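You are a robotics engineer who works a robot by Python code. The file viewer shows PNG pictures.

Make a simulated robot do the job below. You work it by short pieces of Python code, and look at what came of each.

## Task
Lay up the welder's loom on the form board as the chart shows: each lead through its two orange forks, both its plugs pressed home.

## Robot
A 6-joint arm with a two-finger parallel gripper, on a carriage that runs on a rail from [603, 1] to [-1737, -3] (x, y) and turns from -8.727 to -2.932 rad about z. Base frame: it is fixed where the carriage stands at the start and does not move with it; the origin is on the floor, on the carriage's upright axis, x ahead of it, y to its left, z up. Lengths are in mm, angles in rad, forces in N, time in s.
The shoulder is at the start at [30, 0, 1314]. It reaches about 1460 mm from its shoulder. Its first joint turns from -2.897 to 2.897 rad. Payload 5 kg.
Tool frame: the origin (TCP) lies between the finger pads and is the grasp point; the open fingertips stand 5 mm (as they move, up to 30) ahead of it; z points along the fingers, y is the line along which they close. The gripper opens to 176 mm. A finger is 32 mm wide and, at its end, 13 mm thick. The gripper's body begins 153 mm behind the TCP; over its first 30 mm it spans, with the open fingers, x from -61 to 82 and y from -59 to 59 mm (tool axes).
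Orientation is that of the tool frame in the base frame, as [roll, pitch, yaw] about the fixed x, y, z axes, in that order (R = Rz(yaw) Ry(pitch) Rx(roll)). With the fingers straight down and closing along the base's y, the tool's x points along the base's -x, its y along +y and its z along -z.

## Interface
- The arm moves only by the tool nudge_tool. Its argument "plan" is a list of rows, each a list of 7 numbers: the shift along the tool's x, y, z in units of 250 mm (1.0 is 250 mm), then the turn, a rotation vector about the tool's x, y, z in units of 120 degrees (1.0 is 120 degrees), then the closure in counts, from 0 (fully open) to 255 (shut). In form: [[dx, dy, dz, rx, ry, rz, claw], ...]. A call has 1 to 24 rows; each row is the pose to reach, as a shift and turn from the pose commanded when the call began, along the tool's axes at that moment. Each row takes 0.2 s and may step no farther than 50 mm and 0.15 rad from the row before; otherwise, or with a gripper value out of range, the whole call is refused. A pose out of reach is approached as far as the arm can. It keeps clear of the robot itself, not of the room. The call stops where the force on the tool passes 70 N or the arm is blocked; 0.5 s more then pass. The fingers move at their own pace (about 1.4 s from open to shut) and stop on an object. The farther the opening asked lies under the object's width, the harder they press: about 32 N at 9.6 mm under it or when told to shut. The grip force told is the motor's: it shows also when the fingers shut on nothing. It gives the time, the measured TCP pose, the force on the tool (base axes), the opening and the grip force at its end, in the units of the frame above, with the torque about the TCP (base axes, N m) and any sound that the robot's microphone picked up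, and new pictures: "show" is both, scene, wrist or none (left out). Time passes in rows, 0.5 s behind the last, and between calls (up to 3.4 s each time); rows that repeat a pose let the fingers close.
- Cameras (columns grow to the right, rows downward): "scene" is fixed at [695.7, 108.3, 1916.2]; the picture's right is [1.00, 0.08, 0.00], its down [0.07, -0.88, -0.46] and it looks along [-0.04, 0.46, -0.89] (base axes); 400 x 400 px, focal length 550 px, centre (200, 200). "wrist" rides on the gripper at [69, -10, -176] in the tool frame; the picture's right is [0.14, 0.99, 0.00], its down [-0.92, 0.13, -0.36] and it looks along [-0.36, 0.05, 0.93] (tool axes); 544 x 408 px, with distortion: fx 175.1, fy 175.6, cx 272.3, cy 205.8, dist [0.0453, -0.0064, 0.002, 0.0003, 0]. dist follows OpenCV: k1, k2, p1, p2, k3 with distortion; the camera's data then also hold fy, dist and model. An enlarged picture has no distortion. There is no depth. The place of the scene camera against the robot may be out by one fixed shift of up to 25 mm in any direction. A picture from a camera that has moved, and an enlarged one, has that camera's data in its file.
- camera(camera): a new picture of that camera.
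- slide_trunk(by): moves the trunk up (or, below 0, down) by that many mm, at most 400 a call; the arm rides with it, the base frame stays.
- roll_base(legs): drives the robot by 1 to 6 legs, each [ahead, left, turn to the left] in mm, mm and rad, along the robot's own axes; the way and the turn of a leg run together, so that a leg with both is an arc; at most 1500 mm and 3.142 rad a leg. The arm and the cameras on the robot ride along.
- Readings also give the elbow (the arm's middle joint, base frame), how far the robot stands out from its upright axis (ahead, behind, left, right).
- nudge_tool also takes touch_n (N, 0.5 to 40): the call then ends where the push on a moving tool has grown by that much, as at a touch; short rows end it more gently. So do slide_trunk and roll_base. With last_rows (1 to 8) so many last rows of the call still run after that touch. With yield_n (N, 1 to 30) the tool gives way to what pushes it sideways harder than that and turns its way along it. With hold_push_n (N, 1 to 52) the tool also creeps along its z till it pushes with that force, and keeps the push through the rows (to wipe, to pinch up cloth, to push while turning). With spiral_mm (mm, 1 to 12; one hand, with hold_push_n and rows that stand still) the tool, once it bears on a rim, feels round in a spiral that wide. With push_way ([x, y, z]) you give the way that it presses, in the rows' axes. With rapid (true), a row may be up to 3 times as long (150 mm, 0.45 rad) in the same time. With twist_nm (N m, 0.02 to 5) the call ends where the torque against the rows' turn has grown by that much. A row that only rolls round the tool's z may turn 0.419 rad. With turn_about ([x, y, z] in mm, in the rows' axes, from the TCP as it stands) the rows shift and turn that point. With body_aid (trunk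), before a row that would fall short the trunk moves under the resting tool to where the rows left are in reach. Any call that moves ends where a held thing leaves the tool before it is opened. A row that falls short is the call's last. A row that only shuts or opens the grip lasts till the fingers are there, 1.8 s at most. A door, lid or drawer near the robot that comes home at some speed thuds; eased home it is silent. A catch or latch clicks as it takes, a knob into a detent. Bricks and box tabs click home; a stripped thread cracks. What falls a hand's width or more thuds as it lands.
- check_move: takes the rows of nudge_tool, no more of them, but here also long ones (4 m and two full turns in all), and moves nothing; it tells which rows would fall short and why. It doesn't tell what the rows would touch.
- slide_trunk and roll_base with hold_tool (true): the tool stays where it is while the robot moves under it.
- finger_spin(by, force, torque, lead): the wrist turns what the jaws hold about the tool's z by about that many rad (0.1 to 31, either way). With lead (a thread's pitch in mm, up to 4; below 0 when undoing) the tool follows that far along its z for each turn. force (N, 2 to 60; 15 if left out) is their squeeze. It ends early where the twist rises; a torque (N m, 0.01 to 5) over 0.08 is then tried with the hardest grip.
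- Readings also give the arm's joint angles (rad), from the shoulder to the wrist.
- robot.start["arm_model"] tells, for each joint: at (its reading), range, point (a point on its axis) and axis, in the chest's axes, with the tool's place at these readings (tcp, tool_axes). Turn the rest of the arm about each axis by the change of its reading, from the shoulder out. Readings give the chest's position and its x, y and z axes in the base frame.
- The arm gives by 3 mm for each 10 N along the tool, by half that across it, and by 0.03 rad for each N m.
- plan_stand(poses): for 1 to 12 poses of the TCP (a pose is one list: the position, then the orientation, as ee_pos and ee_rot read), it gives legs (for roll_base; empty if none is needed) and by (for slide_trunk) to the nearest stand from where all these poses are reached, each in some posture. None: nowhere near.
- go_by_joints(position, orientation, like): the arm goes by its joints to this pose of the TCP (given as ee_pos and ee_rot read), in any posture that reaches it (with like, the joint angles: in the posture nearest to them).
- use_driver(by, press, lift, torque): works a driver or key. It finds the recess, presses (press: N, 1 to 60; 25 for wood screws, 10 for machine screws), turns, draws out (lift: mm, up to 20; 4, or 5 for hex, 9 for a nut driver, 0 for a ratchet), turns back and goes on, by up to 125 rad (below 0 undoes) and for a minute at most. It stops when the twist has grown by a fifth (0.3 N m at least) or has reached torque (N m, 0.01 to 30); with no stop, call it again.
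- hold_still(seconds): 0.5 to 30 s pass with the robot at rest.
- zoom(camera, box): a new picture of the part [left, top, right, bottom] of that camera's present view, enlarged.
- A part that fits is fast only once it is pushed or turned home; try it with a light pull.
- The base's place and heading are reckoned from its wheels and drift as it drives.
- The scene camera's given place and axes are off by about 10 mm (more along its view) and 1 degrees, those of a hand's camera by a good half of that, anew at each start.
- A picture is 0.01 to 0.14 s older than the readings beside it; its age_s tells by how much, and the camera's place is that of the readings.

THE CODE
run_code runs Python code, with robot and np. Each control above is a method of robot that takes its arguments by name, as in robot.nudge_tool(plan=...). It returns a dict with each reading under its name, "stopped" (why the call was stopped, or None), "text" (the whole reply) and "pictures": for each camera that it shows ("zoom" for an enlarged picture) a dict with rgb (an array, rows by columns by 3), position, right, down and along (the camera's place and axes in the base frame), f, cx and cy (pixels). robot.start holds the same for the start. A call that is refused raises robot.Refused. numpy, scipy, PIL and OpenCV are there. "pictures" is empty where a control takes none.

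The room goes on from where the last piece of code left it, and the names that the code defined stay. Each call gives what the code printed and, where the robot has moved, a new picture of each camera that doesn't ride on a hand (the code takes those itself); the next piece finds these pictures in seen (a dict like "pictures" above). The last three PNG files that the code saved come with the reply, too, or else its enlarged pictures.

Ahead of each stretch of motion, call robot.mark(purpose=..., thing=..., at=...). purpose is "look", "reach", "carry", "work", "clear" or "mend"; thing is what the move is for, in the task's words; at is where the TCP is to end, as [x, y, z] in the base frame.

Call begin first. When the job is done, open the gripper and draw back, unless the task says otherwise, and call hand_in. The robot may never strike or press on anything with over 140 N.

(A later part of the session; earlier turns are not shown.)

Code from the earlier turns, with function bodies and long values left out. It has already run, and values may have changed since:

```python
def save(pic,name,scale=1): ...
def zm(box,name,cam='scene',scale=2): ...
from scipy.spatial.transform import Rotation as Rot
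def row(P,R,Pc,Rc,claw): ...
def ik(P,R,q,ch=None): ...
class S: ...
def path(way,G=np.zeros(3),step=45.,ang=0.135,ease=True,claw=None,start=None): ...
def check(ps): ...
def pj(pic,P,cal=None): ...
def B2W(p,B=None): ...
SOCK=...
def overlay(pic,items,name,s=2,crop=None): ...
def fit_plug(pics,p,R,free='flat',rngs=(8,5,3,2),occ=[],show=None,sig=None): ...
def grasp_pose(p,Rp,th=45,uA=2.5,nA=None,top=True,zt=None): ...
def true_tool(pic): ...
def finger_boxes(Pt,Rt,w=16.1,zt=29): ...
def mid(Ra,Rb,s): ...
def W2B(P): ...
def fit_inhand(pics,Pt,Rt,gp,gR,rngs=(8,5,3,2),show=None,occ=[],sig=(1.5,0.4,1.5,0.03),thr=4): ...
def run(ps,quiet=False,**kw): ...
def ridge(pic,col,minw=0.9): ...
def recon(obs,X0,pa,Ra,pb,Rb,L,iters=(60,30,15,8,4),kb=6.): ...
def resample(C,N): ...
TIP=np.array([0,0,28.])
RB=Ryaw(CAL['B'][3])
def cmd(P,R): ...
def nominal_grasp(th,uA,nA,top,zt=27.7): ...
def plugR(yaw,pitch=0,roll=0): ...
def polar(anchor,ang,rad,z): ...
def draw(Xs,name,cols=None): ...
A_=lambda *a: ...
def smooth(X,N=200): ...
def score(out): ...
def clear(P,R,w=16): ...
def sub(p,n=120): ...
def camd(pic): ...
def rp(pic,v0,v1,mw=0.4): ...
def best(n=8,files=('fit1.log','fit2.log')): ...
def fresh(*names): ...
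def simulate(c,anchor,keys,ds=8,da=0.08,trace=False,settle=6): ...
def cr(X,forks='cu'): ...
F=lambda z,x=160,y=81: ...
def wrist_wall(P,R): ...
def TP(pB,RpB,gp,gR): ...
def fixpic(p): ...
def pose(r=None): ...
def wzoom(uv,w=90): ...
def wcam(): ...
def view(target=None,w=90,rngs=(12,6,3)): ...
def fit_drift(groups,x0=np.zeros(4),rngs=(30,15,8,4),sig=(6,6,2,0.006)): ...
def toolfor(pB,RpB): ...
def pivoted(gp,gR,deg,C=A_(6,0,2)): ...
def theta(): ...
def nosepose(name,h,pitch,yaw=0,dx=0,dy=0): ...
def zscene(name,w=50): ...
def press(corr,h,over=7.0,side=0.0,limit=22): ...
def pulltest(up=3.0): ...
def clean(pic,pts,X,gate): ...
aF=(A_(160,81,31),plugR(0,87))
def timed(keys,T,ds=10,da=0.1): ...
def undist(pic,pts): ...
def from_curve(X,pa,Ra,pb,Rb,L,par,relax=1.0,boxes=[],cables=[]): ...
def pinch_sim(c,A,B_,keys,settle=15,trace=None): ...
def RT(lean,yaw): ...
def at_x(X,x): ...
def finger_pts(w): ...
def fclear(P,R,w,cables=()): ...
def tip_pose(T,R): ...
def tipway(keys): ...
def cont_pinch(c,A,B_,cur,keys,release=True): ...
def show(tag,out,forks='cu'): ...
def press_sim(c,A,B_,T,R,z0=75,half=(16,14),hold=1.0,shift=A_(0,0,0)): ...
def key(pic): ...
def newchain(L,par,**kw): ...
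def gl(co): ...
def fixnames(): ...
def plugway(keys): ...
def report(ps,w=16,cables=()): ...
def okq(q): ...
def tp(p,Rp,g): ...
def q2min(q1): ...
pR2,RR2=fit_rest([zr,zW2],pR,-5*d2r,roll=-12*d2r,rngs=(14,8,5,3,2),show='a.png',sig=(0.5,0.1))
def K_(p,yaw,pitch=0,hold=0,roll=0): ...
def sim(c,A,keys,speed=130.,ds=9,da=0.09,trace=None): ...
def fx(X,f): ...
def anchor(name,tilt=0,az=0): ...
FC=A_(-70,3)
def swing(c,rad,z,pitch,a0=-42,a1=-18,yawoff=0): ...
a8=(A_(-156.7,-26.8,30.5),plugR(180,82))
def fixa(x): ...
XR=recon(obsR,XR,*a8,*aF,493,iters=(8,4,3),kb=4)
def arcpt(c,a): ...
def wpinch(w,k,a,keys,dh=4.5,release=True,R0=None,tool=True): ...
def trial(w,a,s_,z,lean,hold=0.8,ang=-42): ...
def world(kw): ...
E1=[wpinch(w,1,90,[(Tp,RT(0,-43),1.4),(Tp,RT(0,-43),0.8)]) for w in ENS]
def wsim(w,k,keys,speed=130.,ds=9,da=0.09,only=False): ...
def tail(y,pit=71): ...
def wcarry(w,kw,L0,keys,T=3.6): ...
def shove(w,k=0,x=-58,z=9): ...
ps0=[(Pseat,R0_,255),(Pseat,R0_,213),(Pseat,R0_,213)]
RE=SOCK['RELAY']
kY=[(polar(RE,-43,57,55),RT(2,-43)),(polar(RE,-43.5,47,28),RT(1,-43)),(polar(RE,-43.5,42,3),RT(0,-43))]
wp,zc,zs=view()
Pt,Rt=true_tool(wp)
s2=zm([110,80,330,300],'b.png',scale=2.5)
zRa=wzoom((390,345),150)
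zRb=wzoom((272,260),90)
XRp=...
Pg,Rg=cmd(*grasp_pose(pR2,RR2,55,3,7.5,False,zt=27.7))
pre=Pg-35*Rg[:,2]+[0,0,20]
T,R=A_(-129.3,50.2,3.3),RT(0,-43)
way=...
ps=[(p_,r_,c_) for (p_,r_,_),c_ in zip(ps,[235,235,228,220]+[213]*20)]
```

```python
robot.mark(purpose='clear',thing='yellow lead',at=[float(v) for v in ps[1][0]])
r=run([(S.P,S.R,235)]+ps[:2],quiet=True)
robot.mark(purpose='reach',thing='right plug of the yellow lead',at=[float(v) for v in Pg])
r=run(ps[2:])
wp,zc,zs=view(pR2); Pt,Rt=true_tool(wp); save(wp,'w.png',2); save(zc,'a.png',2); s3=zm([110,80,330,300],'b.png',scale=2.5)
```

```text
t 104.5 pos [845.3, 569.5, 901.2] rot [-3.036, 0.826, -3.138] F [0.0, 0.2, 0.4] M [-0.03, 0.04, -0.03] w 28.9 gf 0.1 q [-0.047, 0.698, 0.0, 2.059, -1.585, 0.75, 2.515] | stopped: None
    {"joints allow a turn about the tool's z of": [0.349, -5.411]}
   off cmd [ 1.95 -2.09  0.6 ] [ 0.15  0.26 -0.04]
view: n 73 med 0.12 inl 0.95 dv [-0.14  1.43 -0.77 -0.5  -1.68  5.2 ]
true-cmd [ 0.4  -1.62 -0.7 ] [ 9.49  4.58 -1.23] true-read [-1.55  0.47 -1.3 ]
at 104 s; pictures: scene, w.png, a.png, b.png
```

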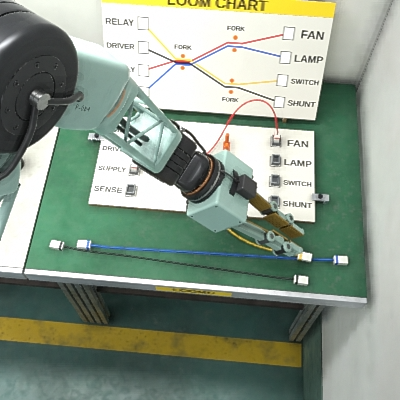

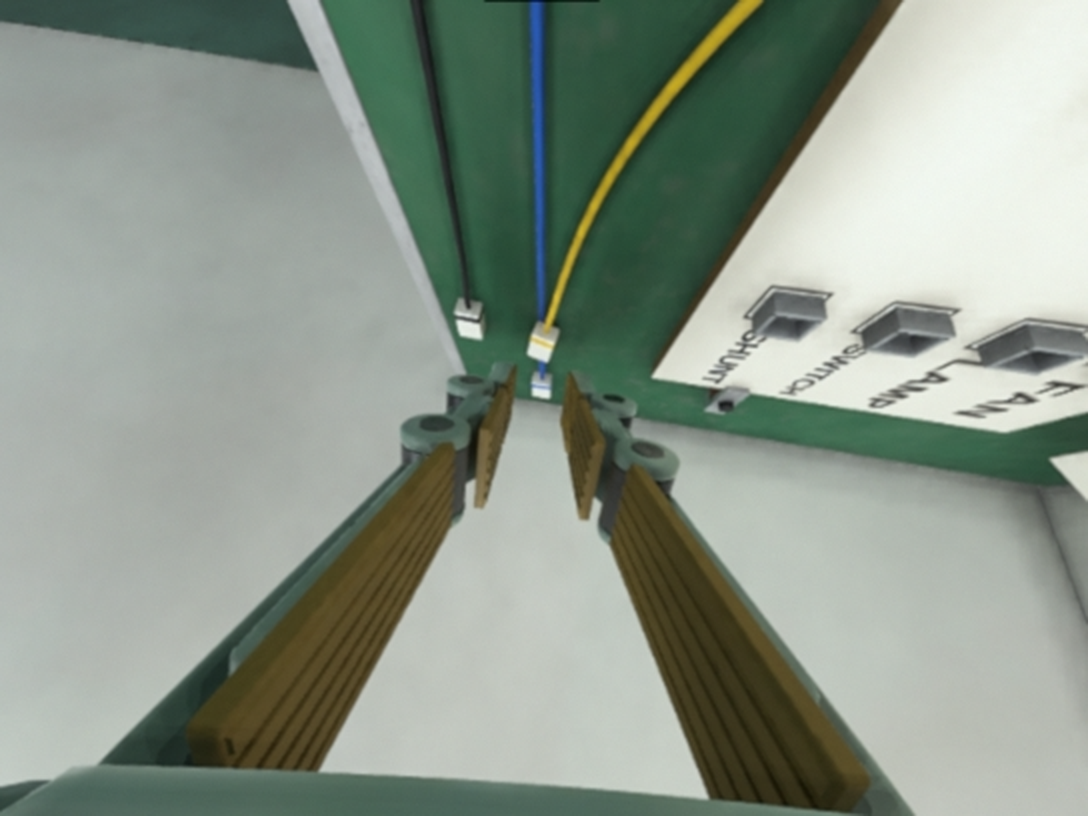

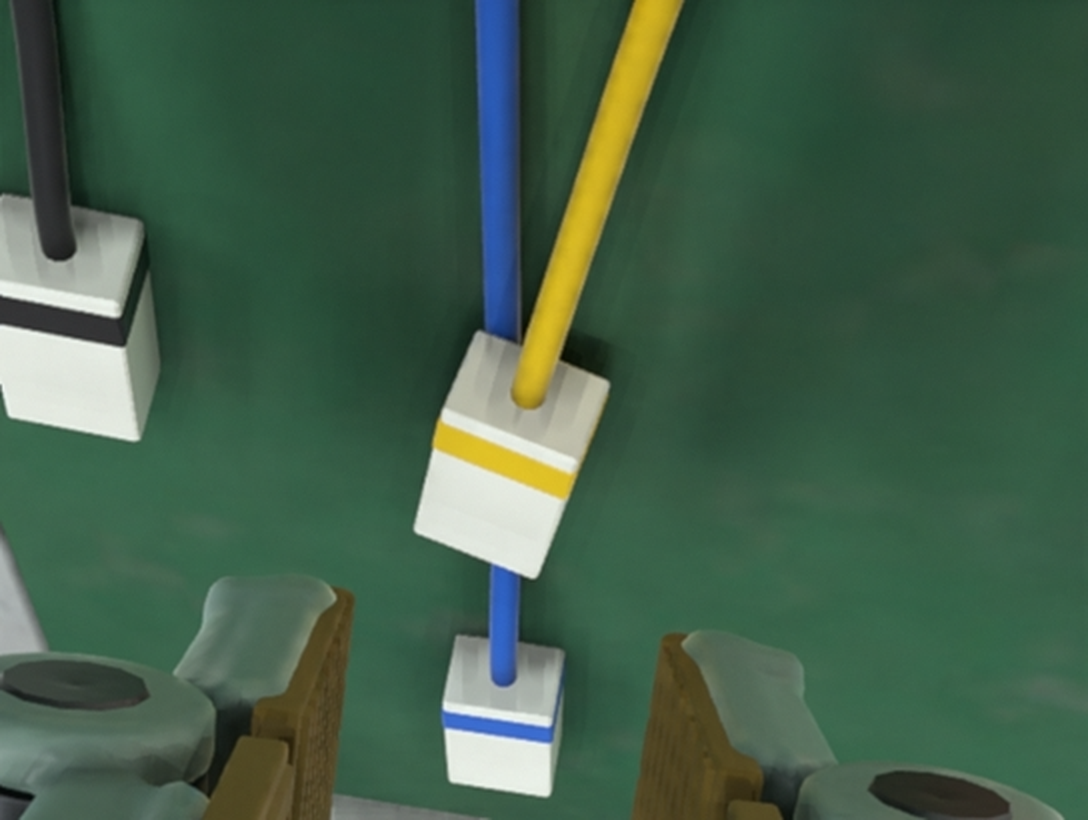

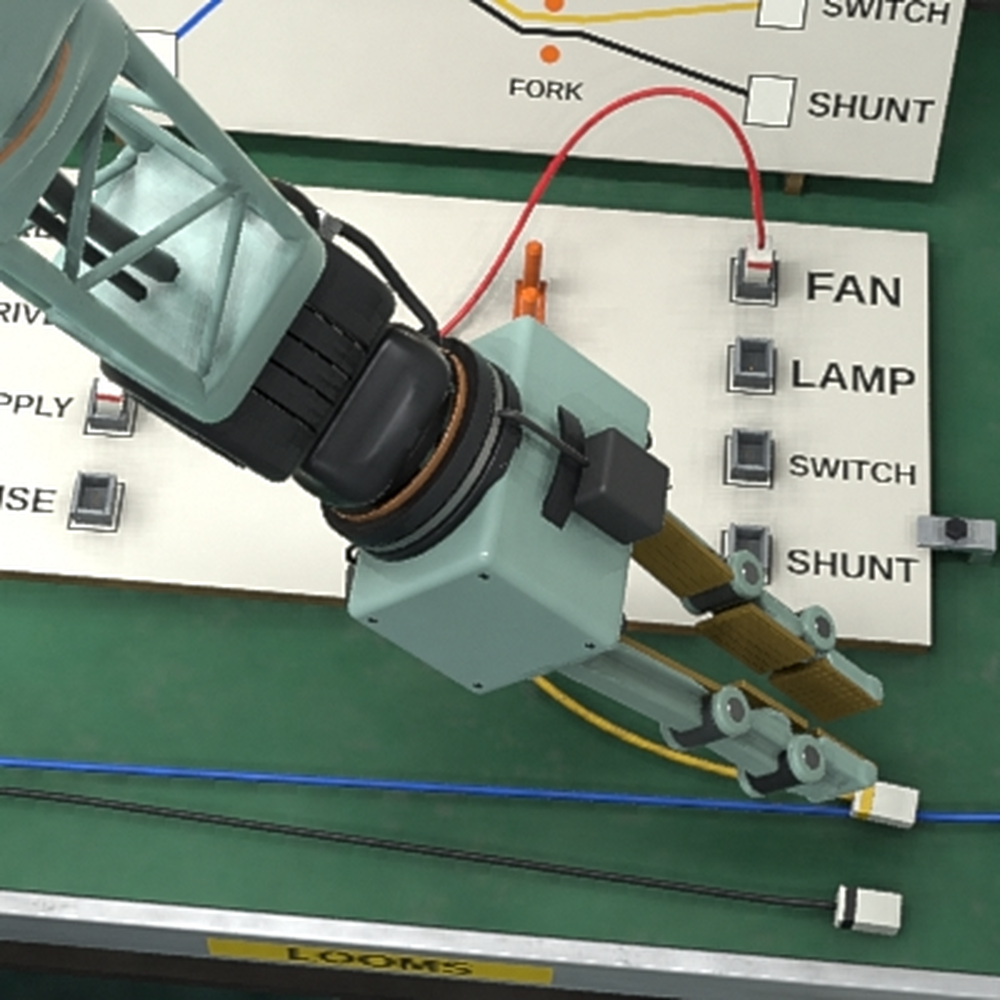

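```python
zr=zm([270,222,337,289],'b.png',scale=2); zp=wzoom(pj(wp,pR2+[14,-2,0])[0],50)
occ=finger_boxes(Pt,Rt,w=28.9)
pp,RR_,info=fit_plug([zp,zr],pR2+[2,-3,1],RB@plugR(-6,6,9),'6',rngs=(22,14,8,5,3,2),occ=occ,show='a.png',sig=[5,5,3,.2,.2,.2])
print(W2B(pp),np.degrees(Rot.from_matrix(RB.T@RR_).as_euler('xyz')),info)
C_=np.array([[a,b,c] for a in(0,28) for b in(-8,8) for c in(-6,6)]); print(W2B(C_@RR_.T+pp))
```

```text
[ 213.69 -200.62   -3.01] [ 9.53  2.09 -8.26] {'n': 360, 'med': 0.47}
[[ 212.43 -207.41  -10.25]
 [ 212.57 -209.44    1.58]
 [ 214.8  -191.81   -7.6 ]
 [ 214.94 -193.84    4.22]
 [ 240.12 -211.43  -11.27]
 [ 240.27 -213.46    0.56]
 [ 242.49 -195.83   -8.62]
 [ 242.63 -197.86    3.2 ]]
at 104 s; pictures: b.png, a.png
```

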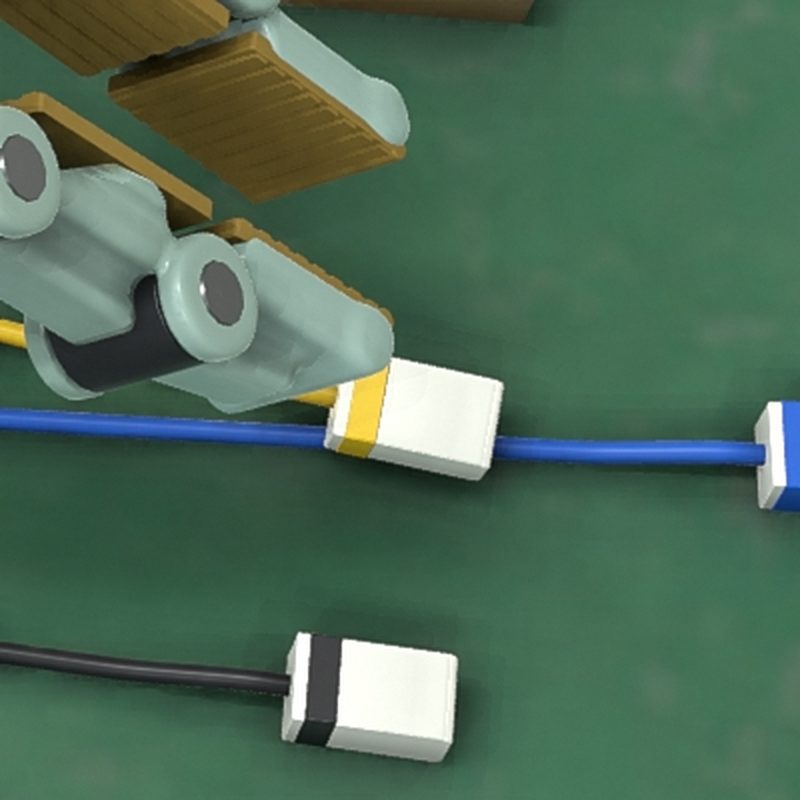

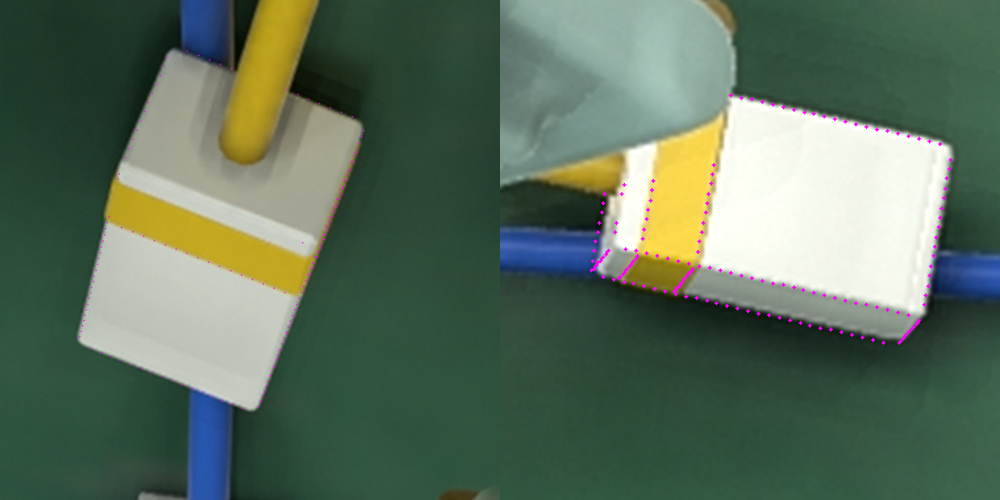

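```python
S.off=(A_(1.0,-1.0,0.0),Rot.from_rotvec([0.005,0.003,-0.001]).as_matrix())
for roll_,pit in ((9,2),(6,2),(4,2),(6,6)):
    Pg,Rg=cmd(*grasp_pose(pp,RB@plugR(-8.3,pit,roll_),55,3.2,7.5,False,zt=27.7)); q,e=ik(Pg,Rg,np.array(S.last['joint angles'])); print(roll_,pit,q,clear(Pg,Rg,29),robot.check_move(plan=[row(Pg,Rg,S.P,S.R,213)])['text'][:100])
```

```text
9 2 [-0.02  0.79  0.    2.13 -1.93  0.84  3.07] {'chart': 282, 'wall': 117, 'posts': 79, 'board': 45, 'table': 4} would fall short: row 1 (row 1: joint 6 at its end (1 is at the shoulder); short by 5.0 mm and 0.035
6 2 [-0.03  0.79  0.    2.11 -1.86  0.84  2.98] {'chart': 278, 'wall': 117, 'posts': 74, 'board': 43, 'table': 4} every row is in reach
4 2 [-0.03  0.8   0.    2.09 -1.82  0.84  2.91] {'chart': 275, 'wall': 117, 'posts': 71, 'board': 41, 'table': 5} every row is in reach
6 6 [-0.01  0.77  0.    2.09 -1.82  0.76  2.91] {'chart': 281, 'wall': 115, 'posts': 83, 'board': 44, 'table': 4} every row is in reach
at 104 s; pictures: scene
```

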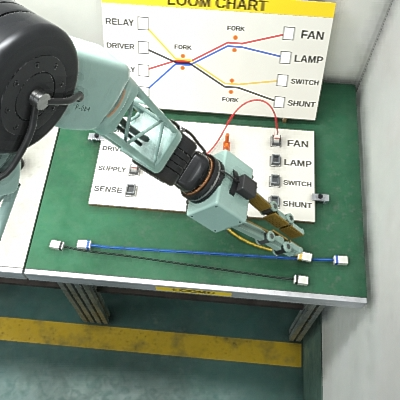

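```python
Pg,Rg=cmd(*grasp_pose(pp,RB@plugR(-8.3,2,5),55,3.2,7.5,False,zt=27.7))
ps=path([(Pg-9*Rg[:,2]+[0,0,9],Rg),(Pg,Rg)],step=15,ang=0.11,claw=213); t_=check(ps); print(len(ps),t_); assert t_.startswith('every')
r=run(ps+[(Pg,Rg,255)]*2)
wp,zc,zs=view(); Pt,Rt=true_tool(wp); zr=zm([270,222,337,289],'b.png',scale=2)
S.gp,S.gR=nominal_grasp(55,3.2,7.5,False)
a_,g_=fit_inhand([zc,zr],Pt,Rt,S.gp,S.gR,rngs=(14,8,5,3,2),show='a.png',sig=(1.5,0.4,1.5,0.05)); print('A in plug',g_.T@([16,0,27.7]-a_)+[0,0,6],'theta',np.degrees(np.arctan2(g_[2,0],-g_[2,2])),'plug',W2B(Pt+Rt@a_))
```

```text
5 every row is in reach
t 106.7 pos [872.0, 561.2, 855.9] rot [3.006, 0.928, 2.888] F [0.0, -0.6, -1.2] M [0.01, 0.01, 0.03] w 16.5 gf 31.2 q [-0.028, 0.796, 0.0, 2.094, -1.845, 0.843, 2.943] | stopped: None
    {'mean force': [0.04, -0.2, -0.28], "joints allow a turn about the tool's z of": [0.0, -5.934]}
   off cmd [ 2.78 -1.55 -0.79] [-0.12 -0.2   0.01]
view: n 70 med 0.1 inl 0.94 dv [ 0.87  0.79  0.89 -4.4  -4.8   0.25]
true-cmd [ 2.69 -0.38  0.37] [-2.38 -7.34 -3.61] true-read [-0.09  1.17  1.16]
in hand: change [ 0.05 -0.03 -2.64] -0.96 deg [(131, np.float64(0.49)), (33, np.float64(0.49))]
A in plug [9.61 0.03 1.56] theta 54.03563130721679 plug [ 213.5  -200.05   -1.08]
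at 107 s; pictures: scene, b.png, a.png
```

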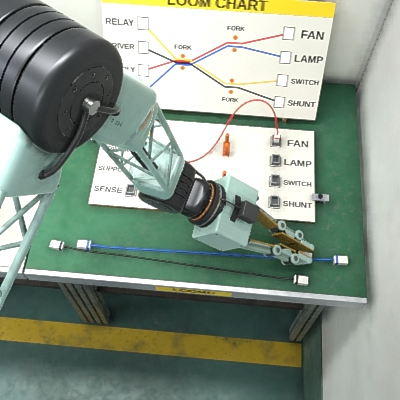

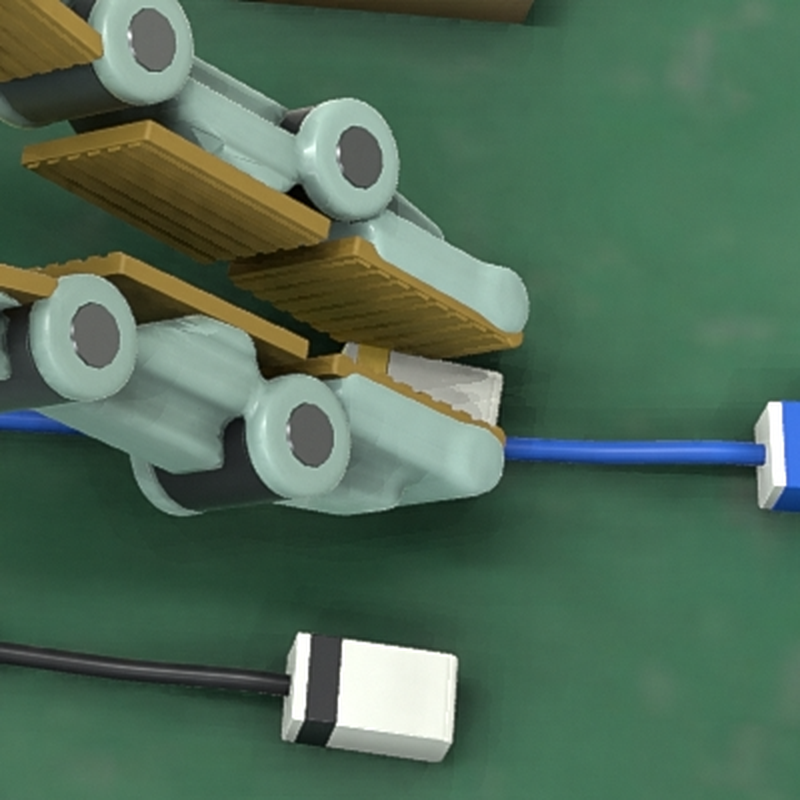

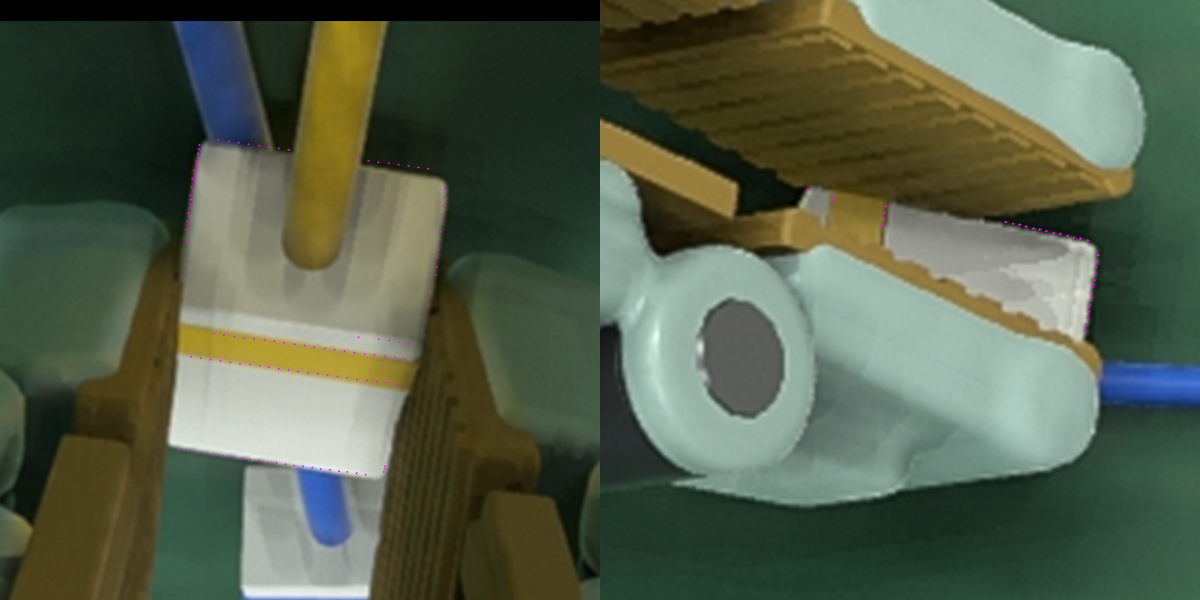

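```python
S.gp,S.gR=a_,g_; S.off=(A_(1.5,-0.5,0.8),np.eye(3))
upY=[K_((212,-197,28),-9,2,0,3),K_(polar(FC,-33,312,125),-20,0),K_(polar(FC,-28,280,215),-25,0),K_(polar(FC,-14,278,222),-14,0)]
ps=path(plugway([k[:2] for k in upY]),G=S.gp,step=38,ang=0.12); report(ps,16,[XRp])
ENS3=[]
for w in E1:
    w=wsim(w,1,[K_((213.5,-200,-1.5),-8.3,2,0.5,5)]+upY); ENS3.append(w); print([fx(X[1],'cl') for X,F in w[1].at[2:]])
```

```text
[ 231. -202.   26.] 255 {'chart': 278, 'wall': 116, 'posts': 84, 'board': 57, 'table': 24} {'cab0': 166.5} [-0.03  2.08 -1.77  0.82  2.85]
[ 229. -196.   59.] 255 {'chart': 277, 'wall': 118, 'posts': 95, 'board': 73, 'table': 58} {'cab0': 171.2} [-0.05  2.03 -1.61  0.84  2.7 ]
[ 221. -188.   90.] 255 {'chart': 272, 'wall': 125, 'posts': 106, 'board': 93, 'table': 90} {'cab0': 172.6} [-0.08  1.97 -1.46  0.89  2.58]
[ 212. -177.  121.] 255 {'chart': 267, 'wall': 133, 'posts': 125, 'board': 117, 'table': 121} {'cab0': 178.8} [-0.11  1.9  -1.32  0.97  2.48]
[ 206. -168.  153.] 255 {'chart': 267, 'wall': 139, 'posts': 154, 'board': 145, 'table': 152} {'cab0': 184.9} [-0.12  1.85 -1.24  1.02  2.4 ]
[ 201. -159.  185.] 255 {'chart': 271, 'wall': 144, 'posts': 186, 'board': 175, 'table': 184} {'cab0': 196.8} [-0.14  1.8  -1.17  1.07  2.33]
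[ 196. -145.  216.] 255 {'chart': 268, 'wall': 148, 'posts': 216, 'board': 204, 'table': 215} {'cab0': 209.6} [-0.15  1.74 -1.11  1.13  2.27]
[ 199. -117.  227.] 255 {'chart': 256, 'wall': 146, 'posts': 225, 'board': 214, 'table': 226} {'cab0': 208.3} [-0.16  1.7  -1.12  1.11  2.22]
[212. -84. 230.] 255 {'chart': 239, 'wall': 135, 'posts': 229, 'board': 217, 'table': 229} {'cab0': 199.1} [-0.16  1.67 -1.16  1.06  2.17]
[218. -69. 230.] 255 {'chart': 231, 'wall': 129, 'posts': 231, 'board': 217, 'table': 229} {'cab0': 191.6} [-0.16  1.65 -1.17  1.04  2.15]
every row is in reach
['c[[6.8, 24.3]] l[[-69.6, 18.2]]', 'c[[6.1, 23.9]] l[[-27.3, 65.2]]', 'c[[6.5, 24.0]] l[[1.3, 61.2]]']
['c[[4.7, 24.3]] l[[-74.4, 21.8]]', 'c[[6.1, 22.8]] l[[-28.4, 65.6]]', 'c[[6.8, 22.7]] l[[1.4, 61.0]]']
['c[[6.1, 25.6]] l[[-54.0, 6.6]]', 'c[[5.3, 26.0]] l[[-26.2, 54.1]]', 'c[[5.6, 26.4]] l[[0.8, 51.4]]']
at 107 s; pictures: scene
```

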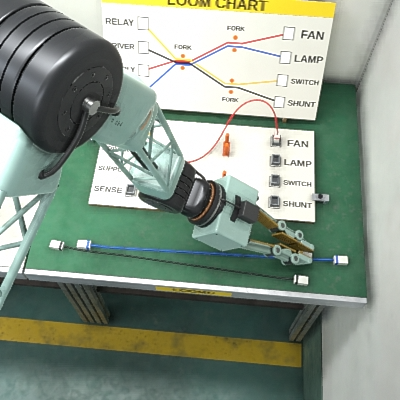

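```python
upY=[K_((212,-197,28),-9,2,0,3),K_(polar(FC,-33,310,128),-20,0),K_(polar(FC,-28,275,222),-25,0),K_(polar(FC,-13.5,272,231),-14,0)]
ps=path(plugway([k[:2] for k in upY]),G=S.gp,step=34,ang=0.12); assert check(ps).startswith('every')
robot.mark(purpose='carry',thing='yellow lead over the lower fork',at=[float(v) for v in ps[-1][0]])
r=run(ps)
s4=zm([110,60,330,280],'b.png',scale=2.5); wp=wcam(); save(wp,'w.png',2)
ENS3=[wsim(w,1,[K_((213.5,-200,-1.5),-8.3,2,0.5,5)]+upY) for w in E1]; print([fx(w[1].X,'cl') for w in ENS3])
overlay(s4,[(pj(s4,B2W(smooth(w[1].X))),col) for w,col in zip(ENS3,[(255,0,255),(0,255,255),(0,0,0)])],'a.png',3)
```

```text
t 109.4 pos [854.5, 703.6, 1088.8] rot [3.139, 0.943, 2.893] F [-0.6, -0.7, 0.4] M [0.05, -0.05, 0.08] w 16.5 gf 31.8 q [-0.161, 0.656, 0.0, 1.642, -1.161, 1.054, 2.135] | stopped: None
    {"joints allow a turn about the tool's z of": [0.873, -5.061]}
   off cmd [ 3.1  -1.13  0.41] [ 0.09 -0.02 -0.2 ]
['c[[6.6, 24.1]] l[[2.9, 68.6]]', 'c[[6.9, 22.8]] l[[2.9, 68.6]]', 'c[[5.6, 26.6]] l[[1.8, 57.9]]']
at 109 s; pictures: scene, b.png, w.png, a.png
```

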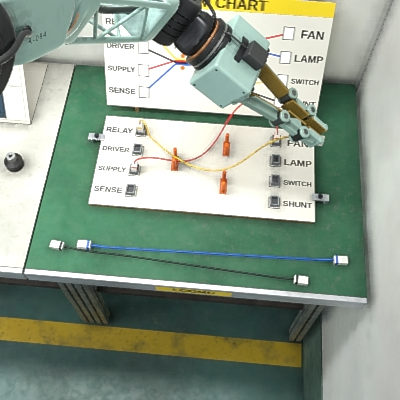

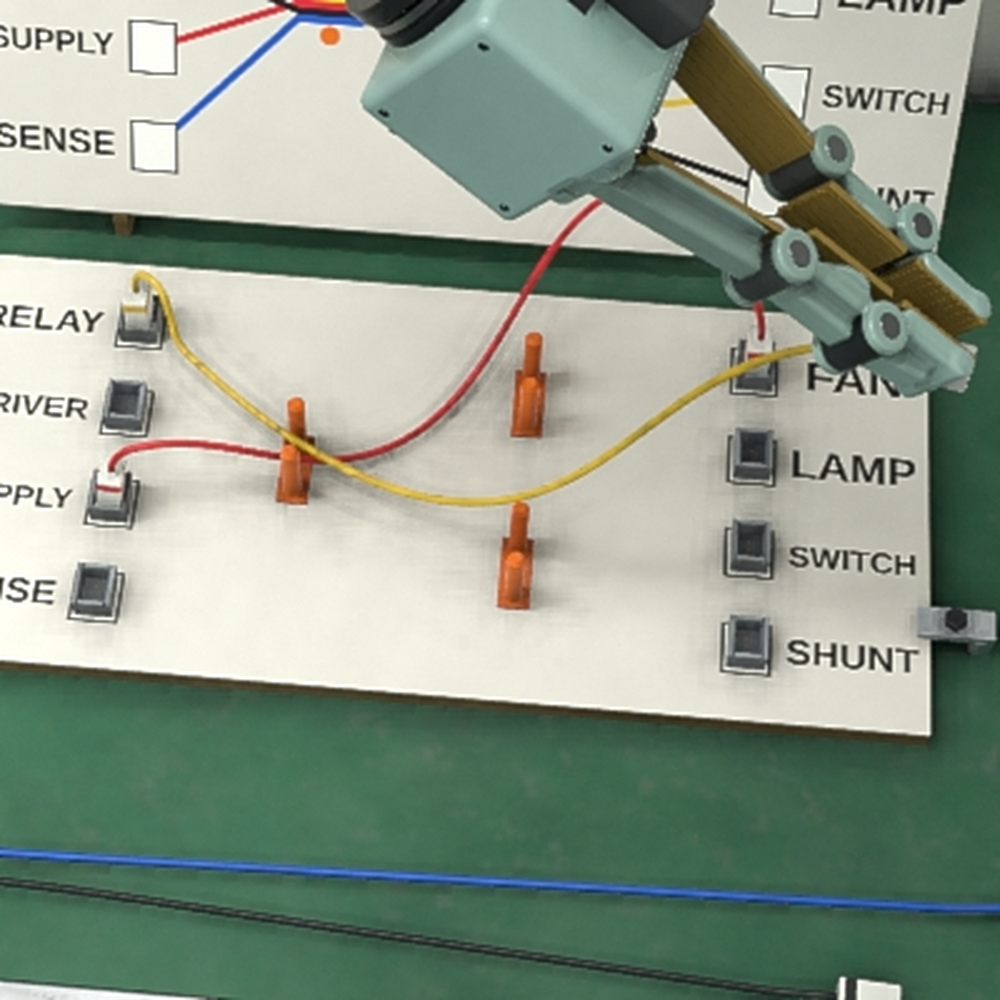

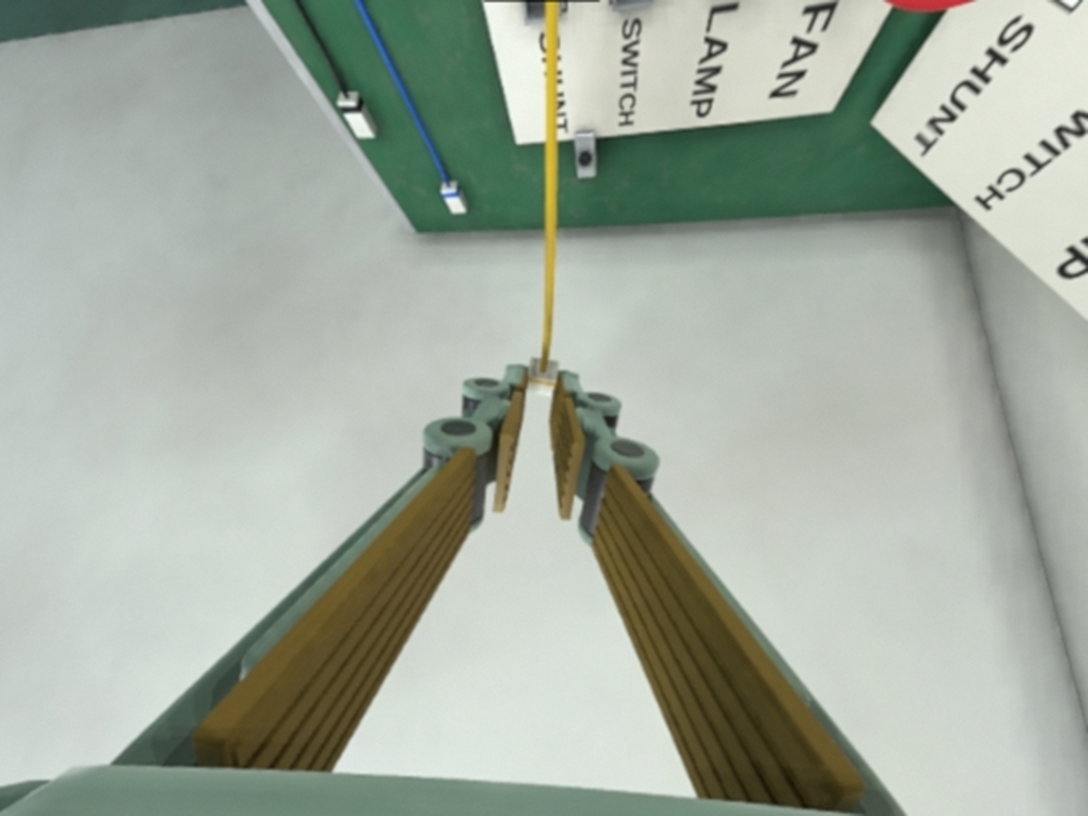

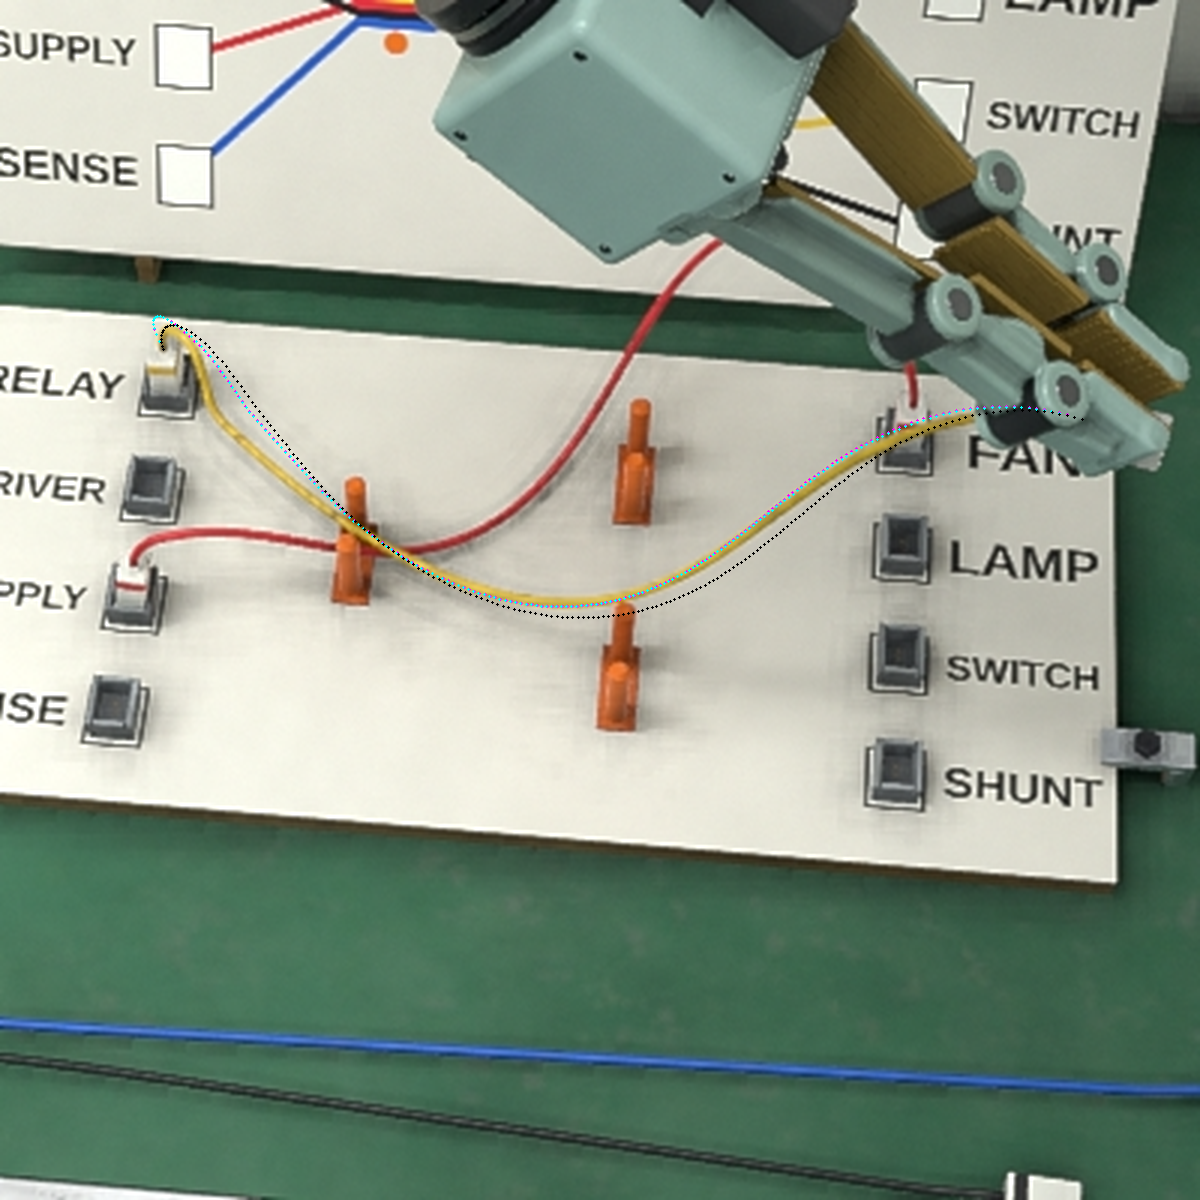

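```python
def entry(c,f='l'):
    k=[cr(X,f)[f][0] for X in c.tr]; 
    for i,v in enumerate(k):
        if v[1]<44: return i,v
dnY=[K_(polar(FC,-14.5,300,170),-14,3),K_(polar(FC,-14,318,115),-12,12),K_(polar(FC,-10.5,312,85),-6,38),K_((185,-31,70),0,63),K_((132,-27,45),0,71)]
for w in ENS3:
    o=wsim(w,1,dnY); print(entry(o[1]),[fx(X[1],'l') for X,F in o[1].at],fx(o[1].X,'c'))
ps=path(plugway([k[:2] for k in dnY]),G=S.gp,step=30,ang=0.12); report(ps,16,[XRp]); print([wrist_wall(p_,r_)[0] for p_,r_,c_ in ps])
```

```text
(3, (-1.1, 42.7)) ['l[[-3.1, 23.8]]', 'l[[-7.1, 4.1]]', 'l[[-7.1, 4.4]]', 'l[[-7.0, 5.2]]', 'l[[-6.2, 5.4]]'] c[[6.7, 24.7]]
(3, (-1.0, 42.6)) ['l[[-3.1, 23.6]]', 'l[[-7.1, 4.0]]', 'l[[-7.0, 4.6]]', 'l[[-6.9, 5.8]]', 'l[[-6.4, 6.0]]'] c[[7.0, 23.0]]
(2, (0.2, 39.8)) ['l[[-1.2, 17.5]]', 'l[[-7.2, 2.3]]', 'l[[-7.5, 2.6]]', 'l[[-7.5, 3.1]]', 'l[[-6.8, 3.3]]'] c[[5.7, 28.6]]
[220. -69. 225.] 255 {'chart': 230, 'wall': 127, 'posts': 228, 'board': 212, 'table': 224} {'cab0': 188.2} [-0.15  1.65 -1.17  1.03  2.14]
[232. -75. 198.] 255 {'chart': 224, 'wall': 115, 'posts': 204, 'board': 185, 'table': 197} {'cab0': 174.1} [-0.13  1.66 -1.17  0.99  2.16]
[242. -77. 170.] 255 {'chart': 218, 'wall': 104, 'posts': 183, 'board': 158, 'table': 170} {'cab0': 156.3} [-0.11  1.66 -1.16  0.95  2.15]
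[253. -78. 141.] 255 {'chart': 213, 'wall': 93, 'posts': 168, 'board': 130, 'table': 142} {'cab0': 144.8} [-0.07  1.66 -1.12  0.88  2.1 ]
[259. -78. 116.] 255 {'chart': 213, 'wall': 86, 'posts': 163, 'board': 105, 'table': 117} {'cab0': 141.6} [-0.04  1.64 -1.02  0.8   1.99]
[259. -74. 103.] 255 {'chart': 210, 'wall': 85, 'posts': 174, 'board': 94, 'table': 106} {'cab0': 146.4} [ 0.    1.61 -0.85  0.75  1.79]
[259. -68.  93.] 255 {'chart': 203, 'wall': 84, 'posts': 188, 'board': 86, 'table': 98} {'cab0': 141.7} [ 0.04  1.56 -0.66  0.74  1.58]
[258. -61.  85.] 255 {'chart': 194, 'wall': 76, 'posts': 189, 'board': 79, 'table': 91} {'cab0': 137.0} [ 0.07  1.49 -0.46  0.76  1.36]
[256. -54.  78.] 255 {'chart': 186, 'wall': 52, 'posts': 189, 'board': 74, 'table': 86} {'cab0': 132.7} [ 0.11  1.42 -0.28  0.82  1.16]
[247. -47.  72.] 255 {'chart': 177, 'wall': 37, 'posts': 183, 'board': 69, 'table': 81} {'cab0': 123.8} [ 0.13  1.35 -0.14  0.9   1.01]
[231. -39.  66.] 255 {'chart': 169, 'wall': 30, 'posts': 167, 'board': 66, 'table': 78} {'cab0': 110.9} [ 0.15  1.29 -0.02  1.    0.89]
[211. -33.  60.] 255 {'chart': 162, 'wall': 23, 'posts': 147, 'board': 59, 'table': 71} {'cab0': 97.6} [0.16 1.23 0.08 1.1  0.8 ]
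[186. -29.  50.] 255 {'chart': 155, 'wall': 25, 'posts': 122, 'board': 47, 'table': 59} {'cab0': 85.0} [0.17 1.2  0.16 1.17 0.75]
[158. -27.  36.] 255 {'chart': 149, 'wall': 34, 'posts': 93, 'board': 32, 'table': 44} {'cab0': 77.6} [0.16 1.22 0.21 1.19 0.73]
[146. -27.  30.] 255 {'chart': 146, 'wall': 36, 'posts': 81, 'board': 25, 'table': 37} {'cab0': 77.2} [0.16 1.23 0.23 1.19 0.72]
every row is in reach
[355, 338, 319, 293, 263, 232, 199, 163, 124, 92, 67, 45, 34, 39, 42]
at 109 s; pictures: scene
```

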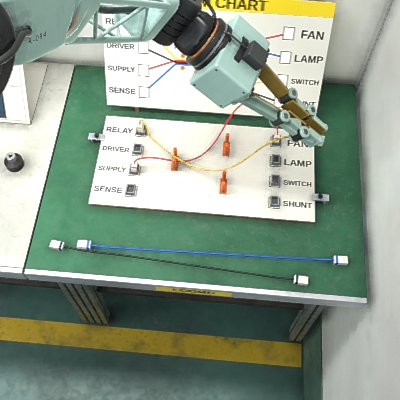

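```python
dnY=[K_(polar(FC,-14.3,298,175),-14,3),K_(polar(FC,-14,312,125),-12,12),K_(polar(FC,-10.5,298,90),-6,36),K_((178,-31,68),0,58),K_((131,-27,45),0,70)]
psA=path(plugway([k[:2] for k in dnY]),G=S.gp,step=28,ang=0.12)
print([clear(p_+S.off[0],r_)['wall'] for p_,r_,c_ in psA],[wrist_wall(p_,r_)[0] for p_,r_,c_ in psA],[W2B(p_+r_@S.gp)[2].round() for p_,r_,c_ in psA])
assert check(psA).startswith('every')
robot.mark(purpose='carry',thing='yellow lead down into the lower fork',at=[float(v) for v in psA[4][0]])
r=run(psA[:5]); s5=zm([150,120,290,230],'b.png',scale=2.5)
```

```text
[127, 116, 105, 96, 92, 92, 94, 85, 67, 56, 51, 44, 47, 43] [355, 338, 319, 294, 264, 234, 203, 169, 136, 108, 84, 63, 52, 48] [np.float64(217.0), np.float64(192.0), np.float64(166.0), np.float64(140.0), np.float64(119.0), np.float64(107.0), np.float64(98.0), np.float64(91.0), np.float64(84.0), np.float64(78.0), np.float64(71.0), np.float64(62.0), np.float64(50.0), np.float64(44.0)]
t 111.0 pos [898.7, 691.2, 977.2] rot [3.141, 0.684, 2.946] F [0.3, -0.3, -0.7] M [0.02, 0.03, -0.01] w 16.1 gf 31.5 q [-0.031, 0.717, 0.0, 1.639, -0.988, 0.792, 1.946] | stopped: None
    {"joints allow a turn about the tool's z of": [1.047, -4.887]}
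   off cmd [ 2.96 -0.74  0.36] [0.19 0.16 0.08]
at 111 s; pictures: scene, b.png
```

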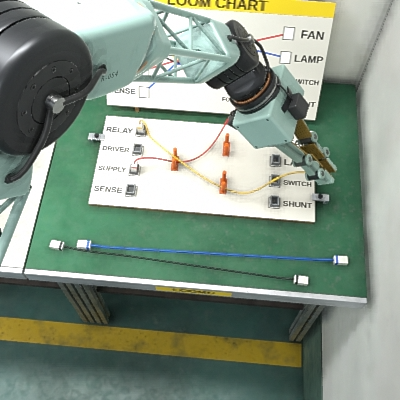

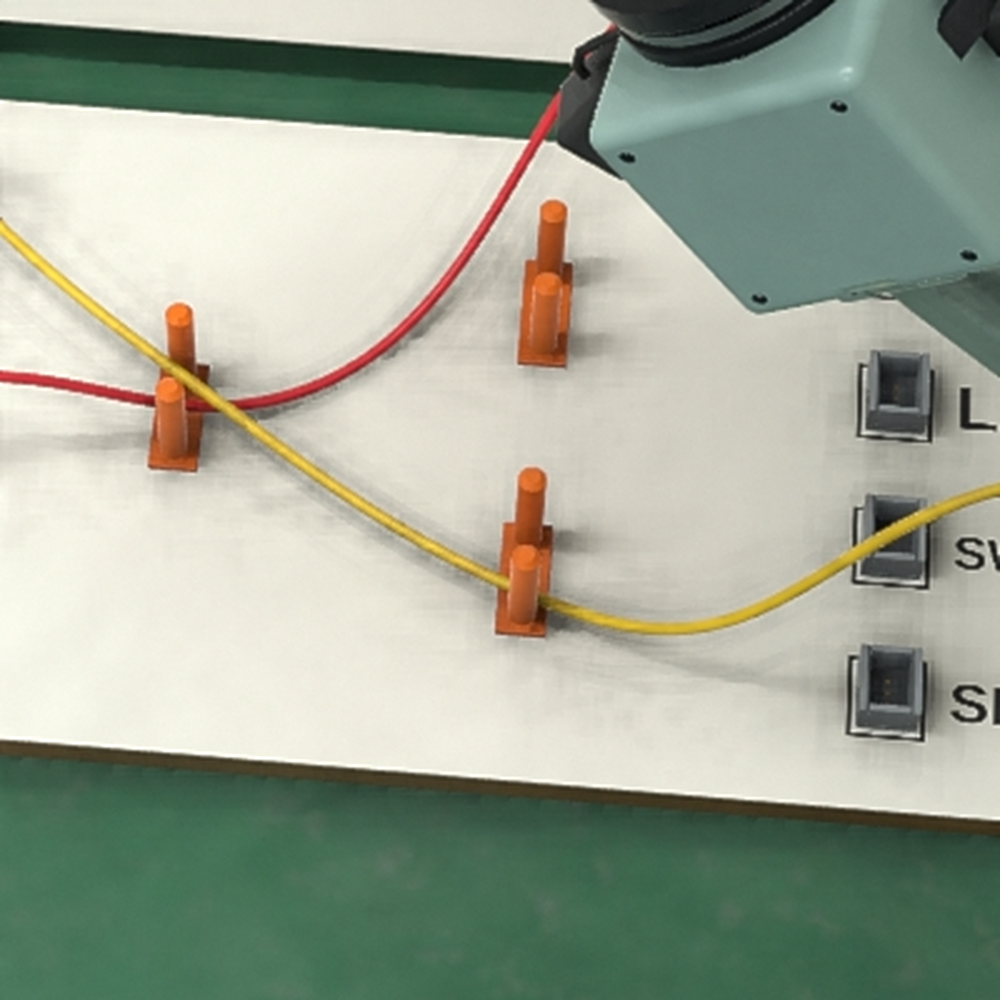

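```python
robot.mark(purpose='carry',thing='right plug of the yellow lead to the SWITCH socket',at=[float(v) for v in psA[-1][0]])
r=run(psA[5:])
wp,zc,zs=view(rngs=(16,8,3)); Pt,Rt=true_tool(wp); sz=zscene('SWITCH',66)
a_,g_=fit_inhand([zc,sz],Pt,Rt,S.gp,S.gR,sig=(1.5,0.4,1.5,0.02),show='a.png'); print('A in plug',g_.T@([16,0,27.7]-a_)+[0,0,6],'plug',W2B(Pt+Rt@a_))
save(wp,'w.png',2); s6=zm([110,80,330,300],'b.png',scale=2.5)
```

```text
t 113.3 pos [818.1, 734.2, 890.6] rot [3.14, -0.278, -3.14] F [0.0, -0.2, 0.8] M [0.02, 0.01, -0.02] w 16.1 gf 31.6 q [0.161, 0.918, 0.0, 1.244, 0.223, 1.176, 0.724] | stopped: None
    {"joints allow a turn about the tool's z of": [2.269, -3.665]}
   off cmd [ 4.8  -3.15  1.31] [ 0.09 -0.04 -0.01]
view: n 146 med 0.14 inl 0.99 dv [-1.71 -1.34 -1.14 -1.72  2.47 -0.5 ]
true-cmd [ 2.34 -2.33  1.37] [ 6.76 -3.24 -1.03] true-read [-2.46  0.82  0.07]
in hand: change [-0.16  0.13  0.16] -0.32 deg [(137, np.float64(0.28)), (85, np.float64(0.44))]
A in plug [ 9.36 -0.1   1.47] plug [131.99 -28.6   45.31]
at 113 s; pictures: scene, a.png, w.png, b.png
```

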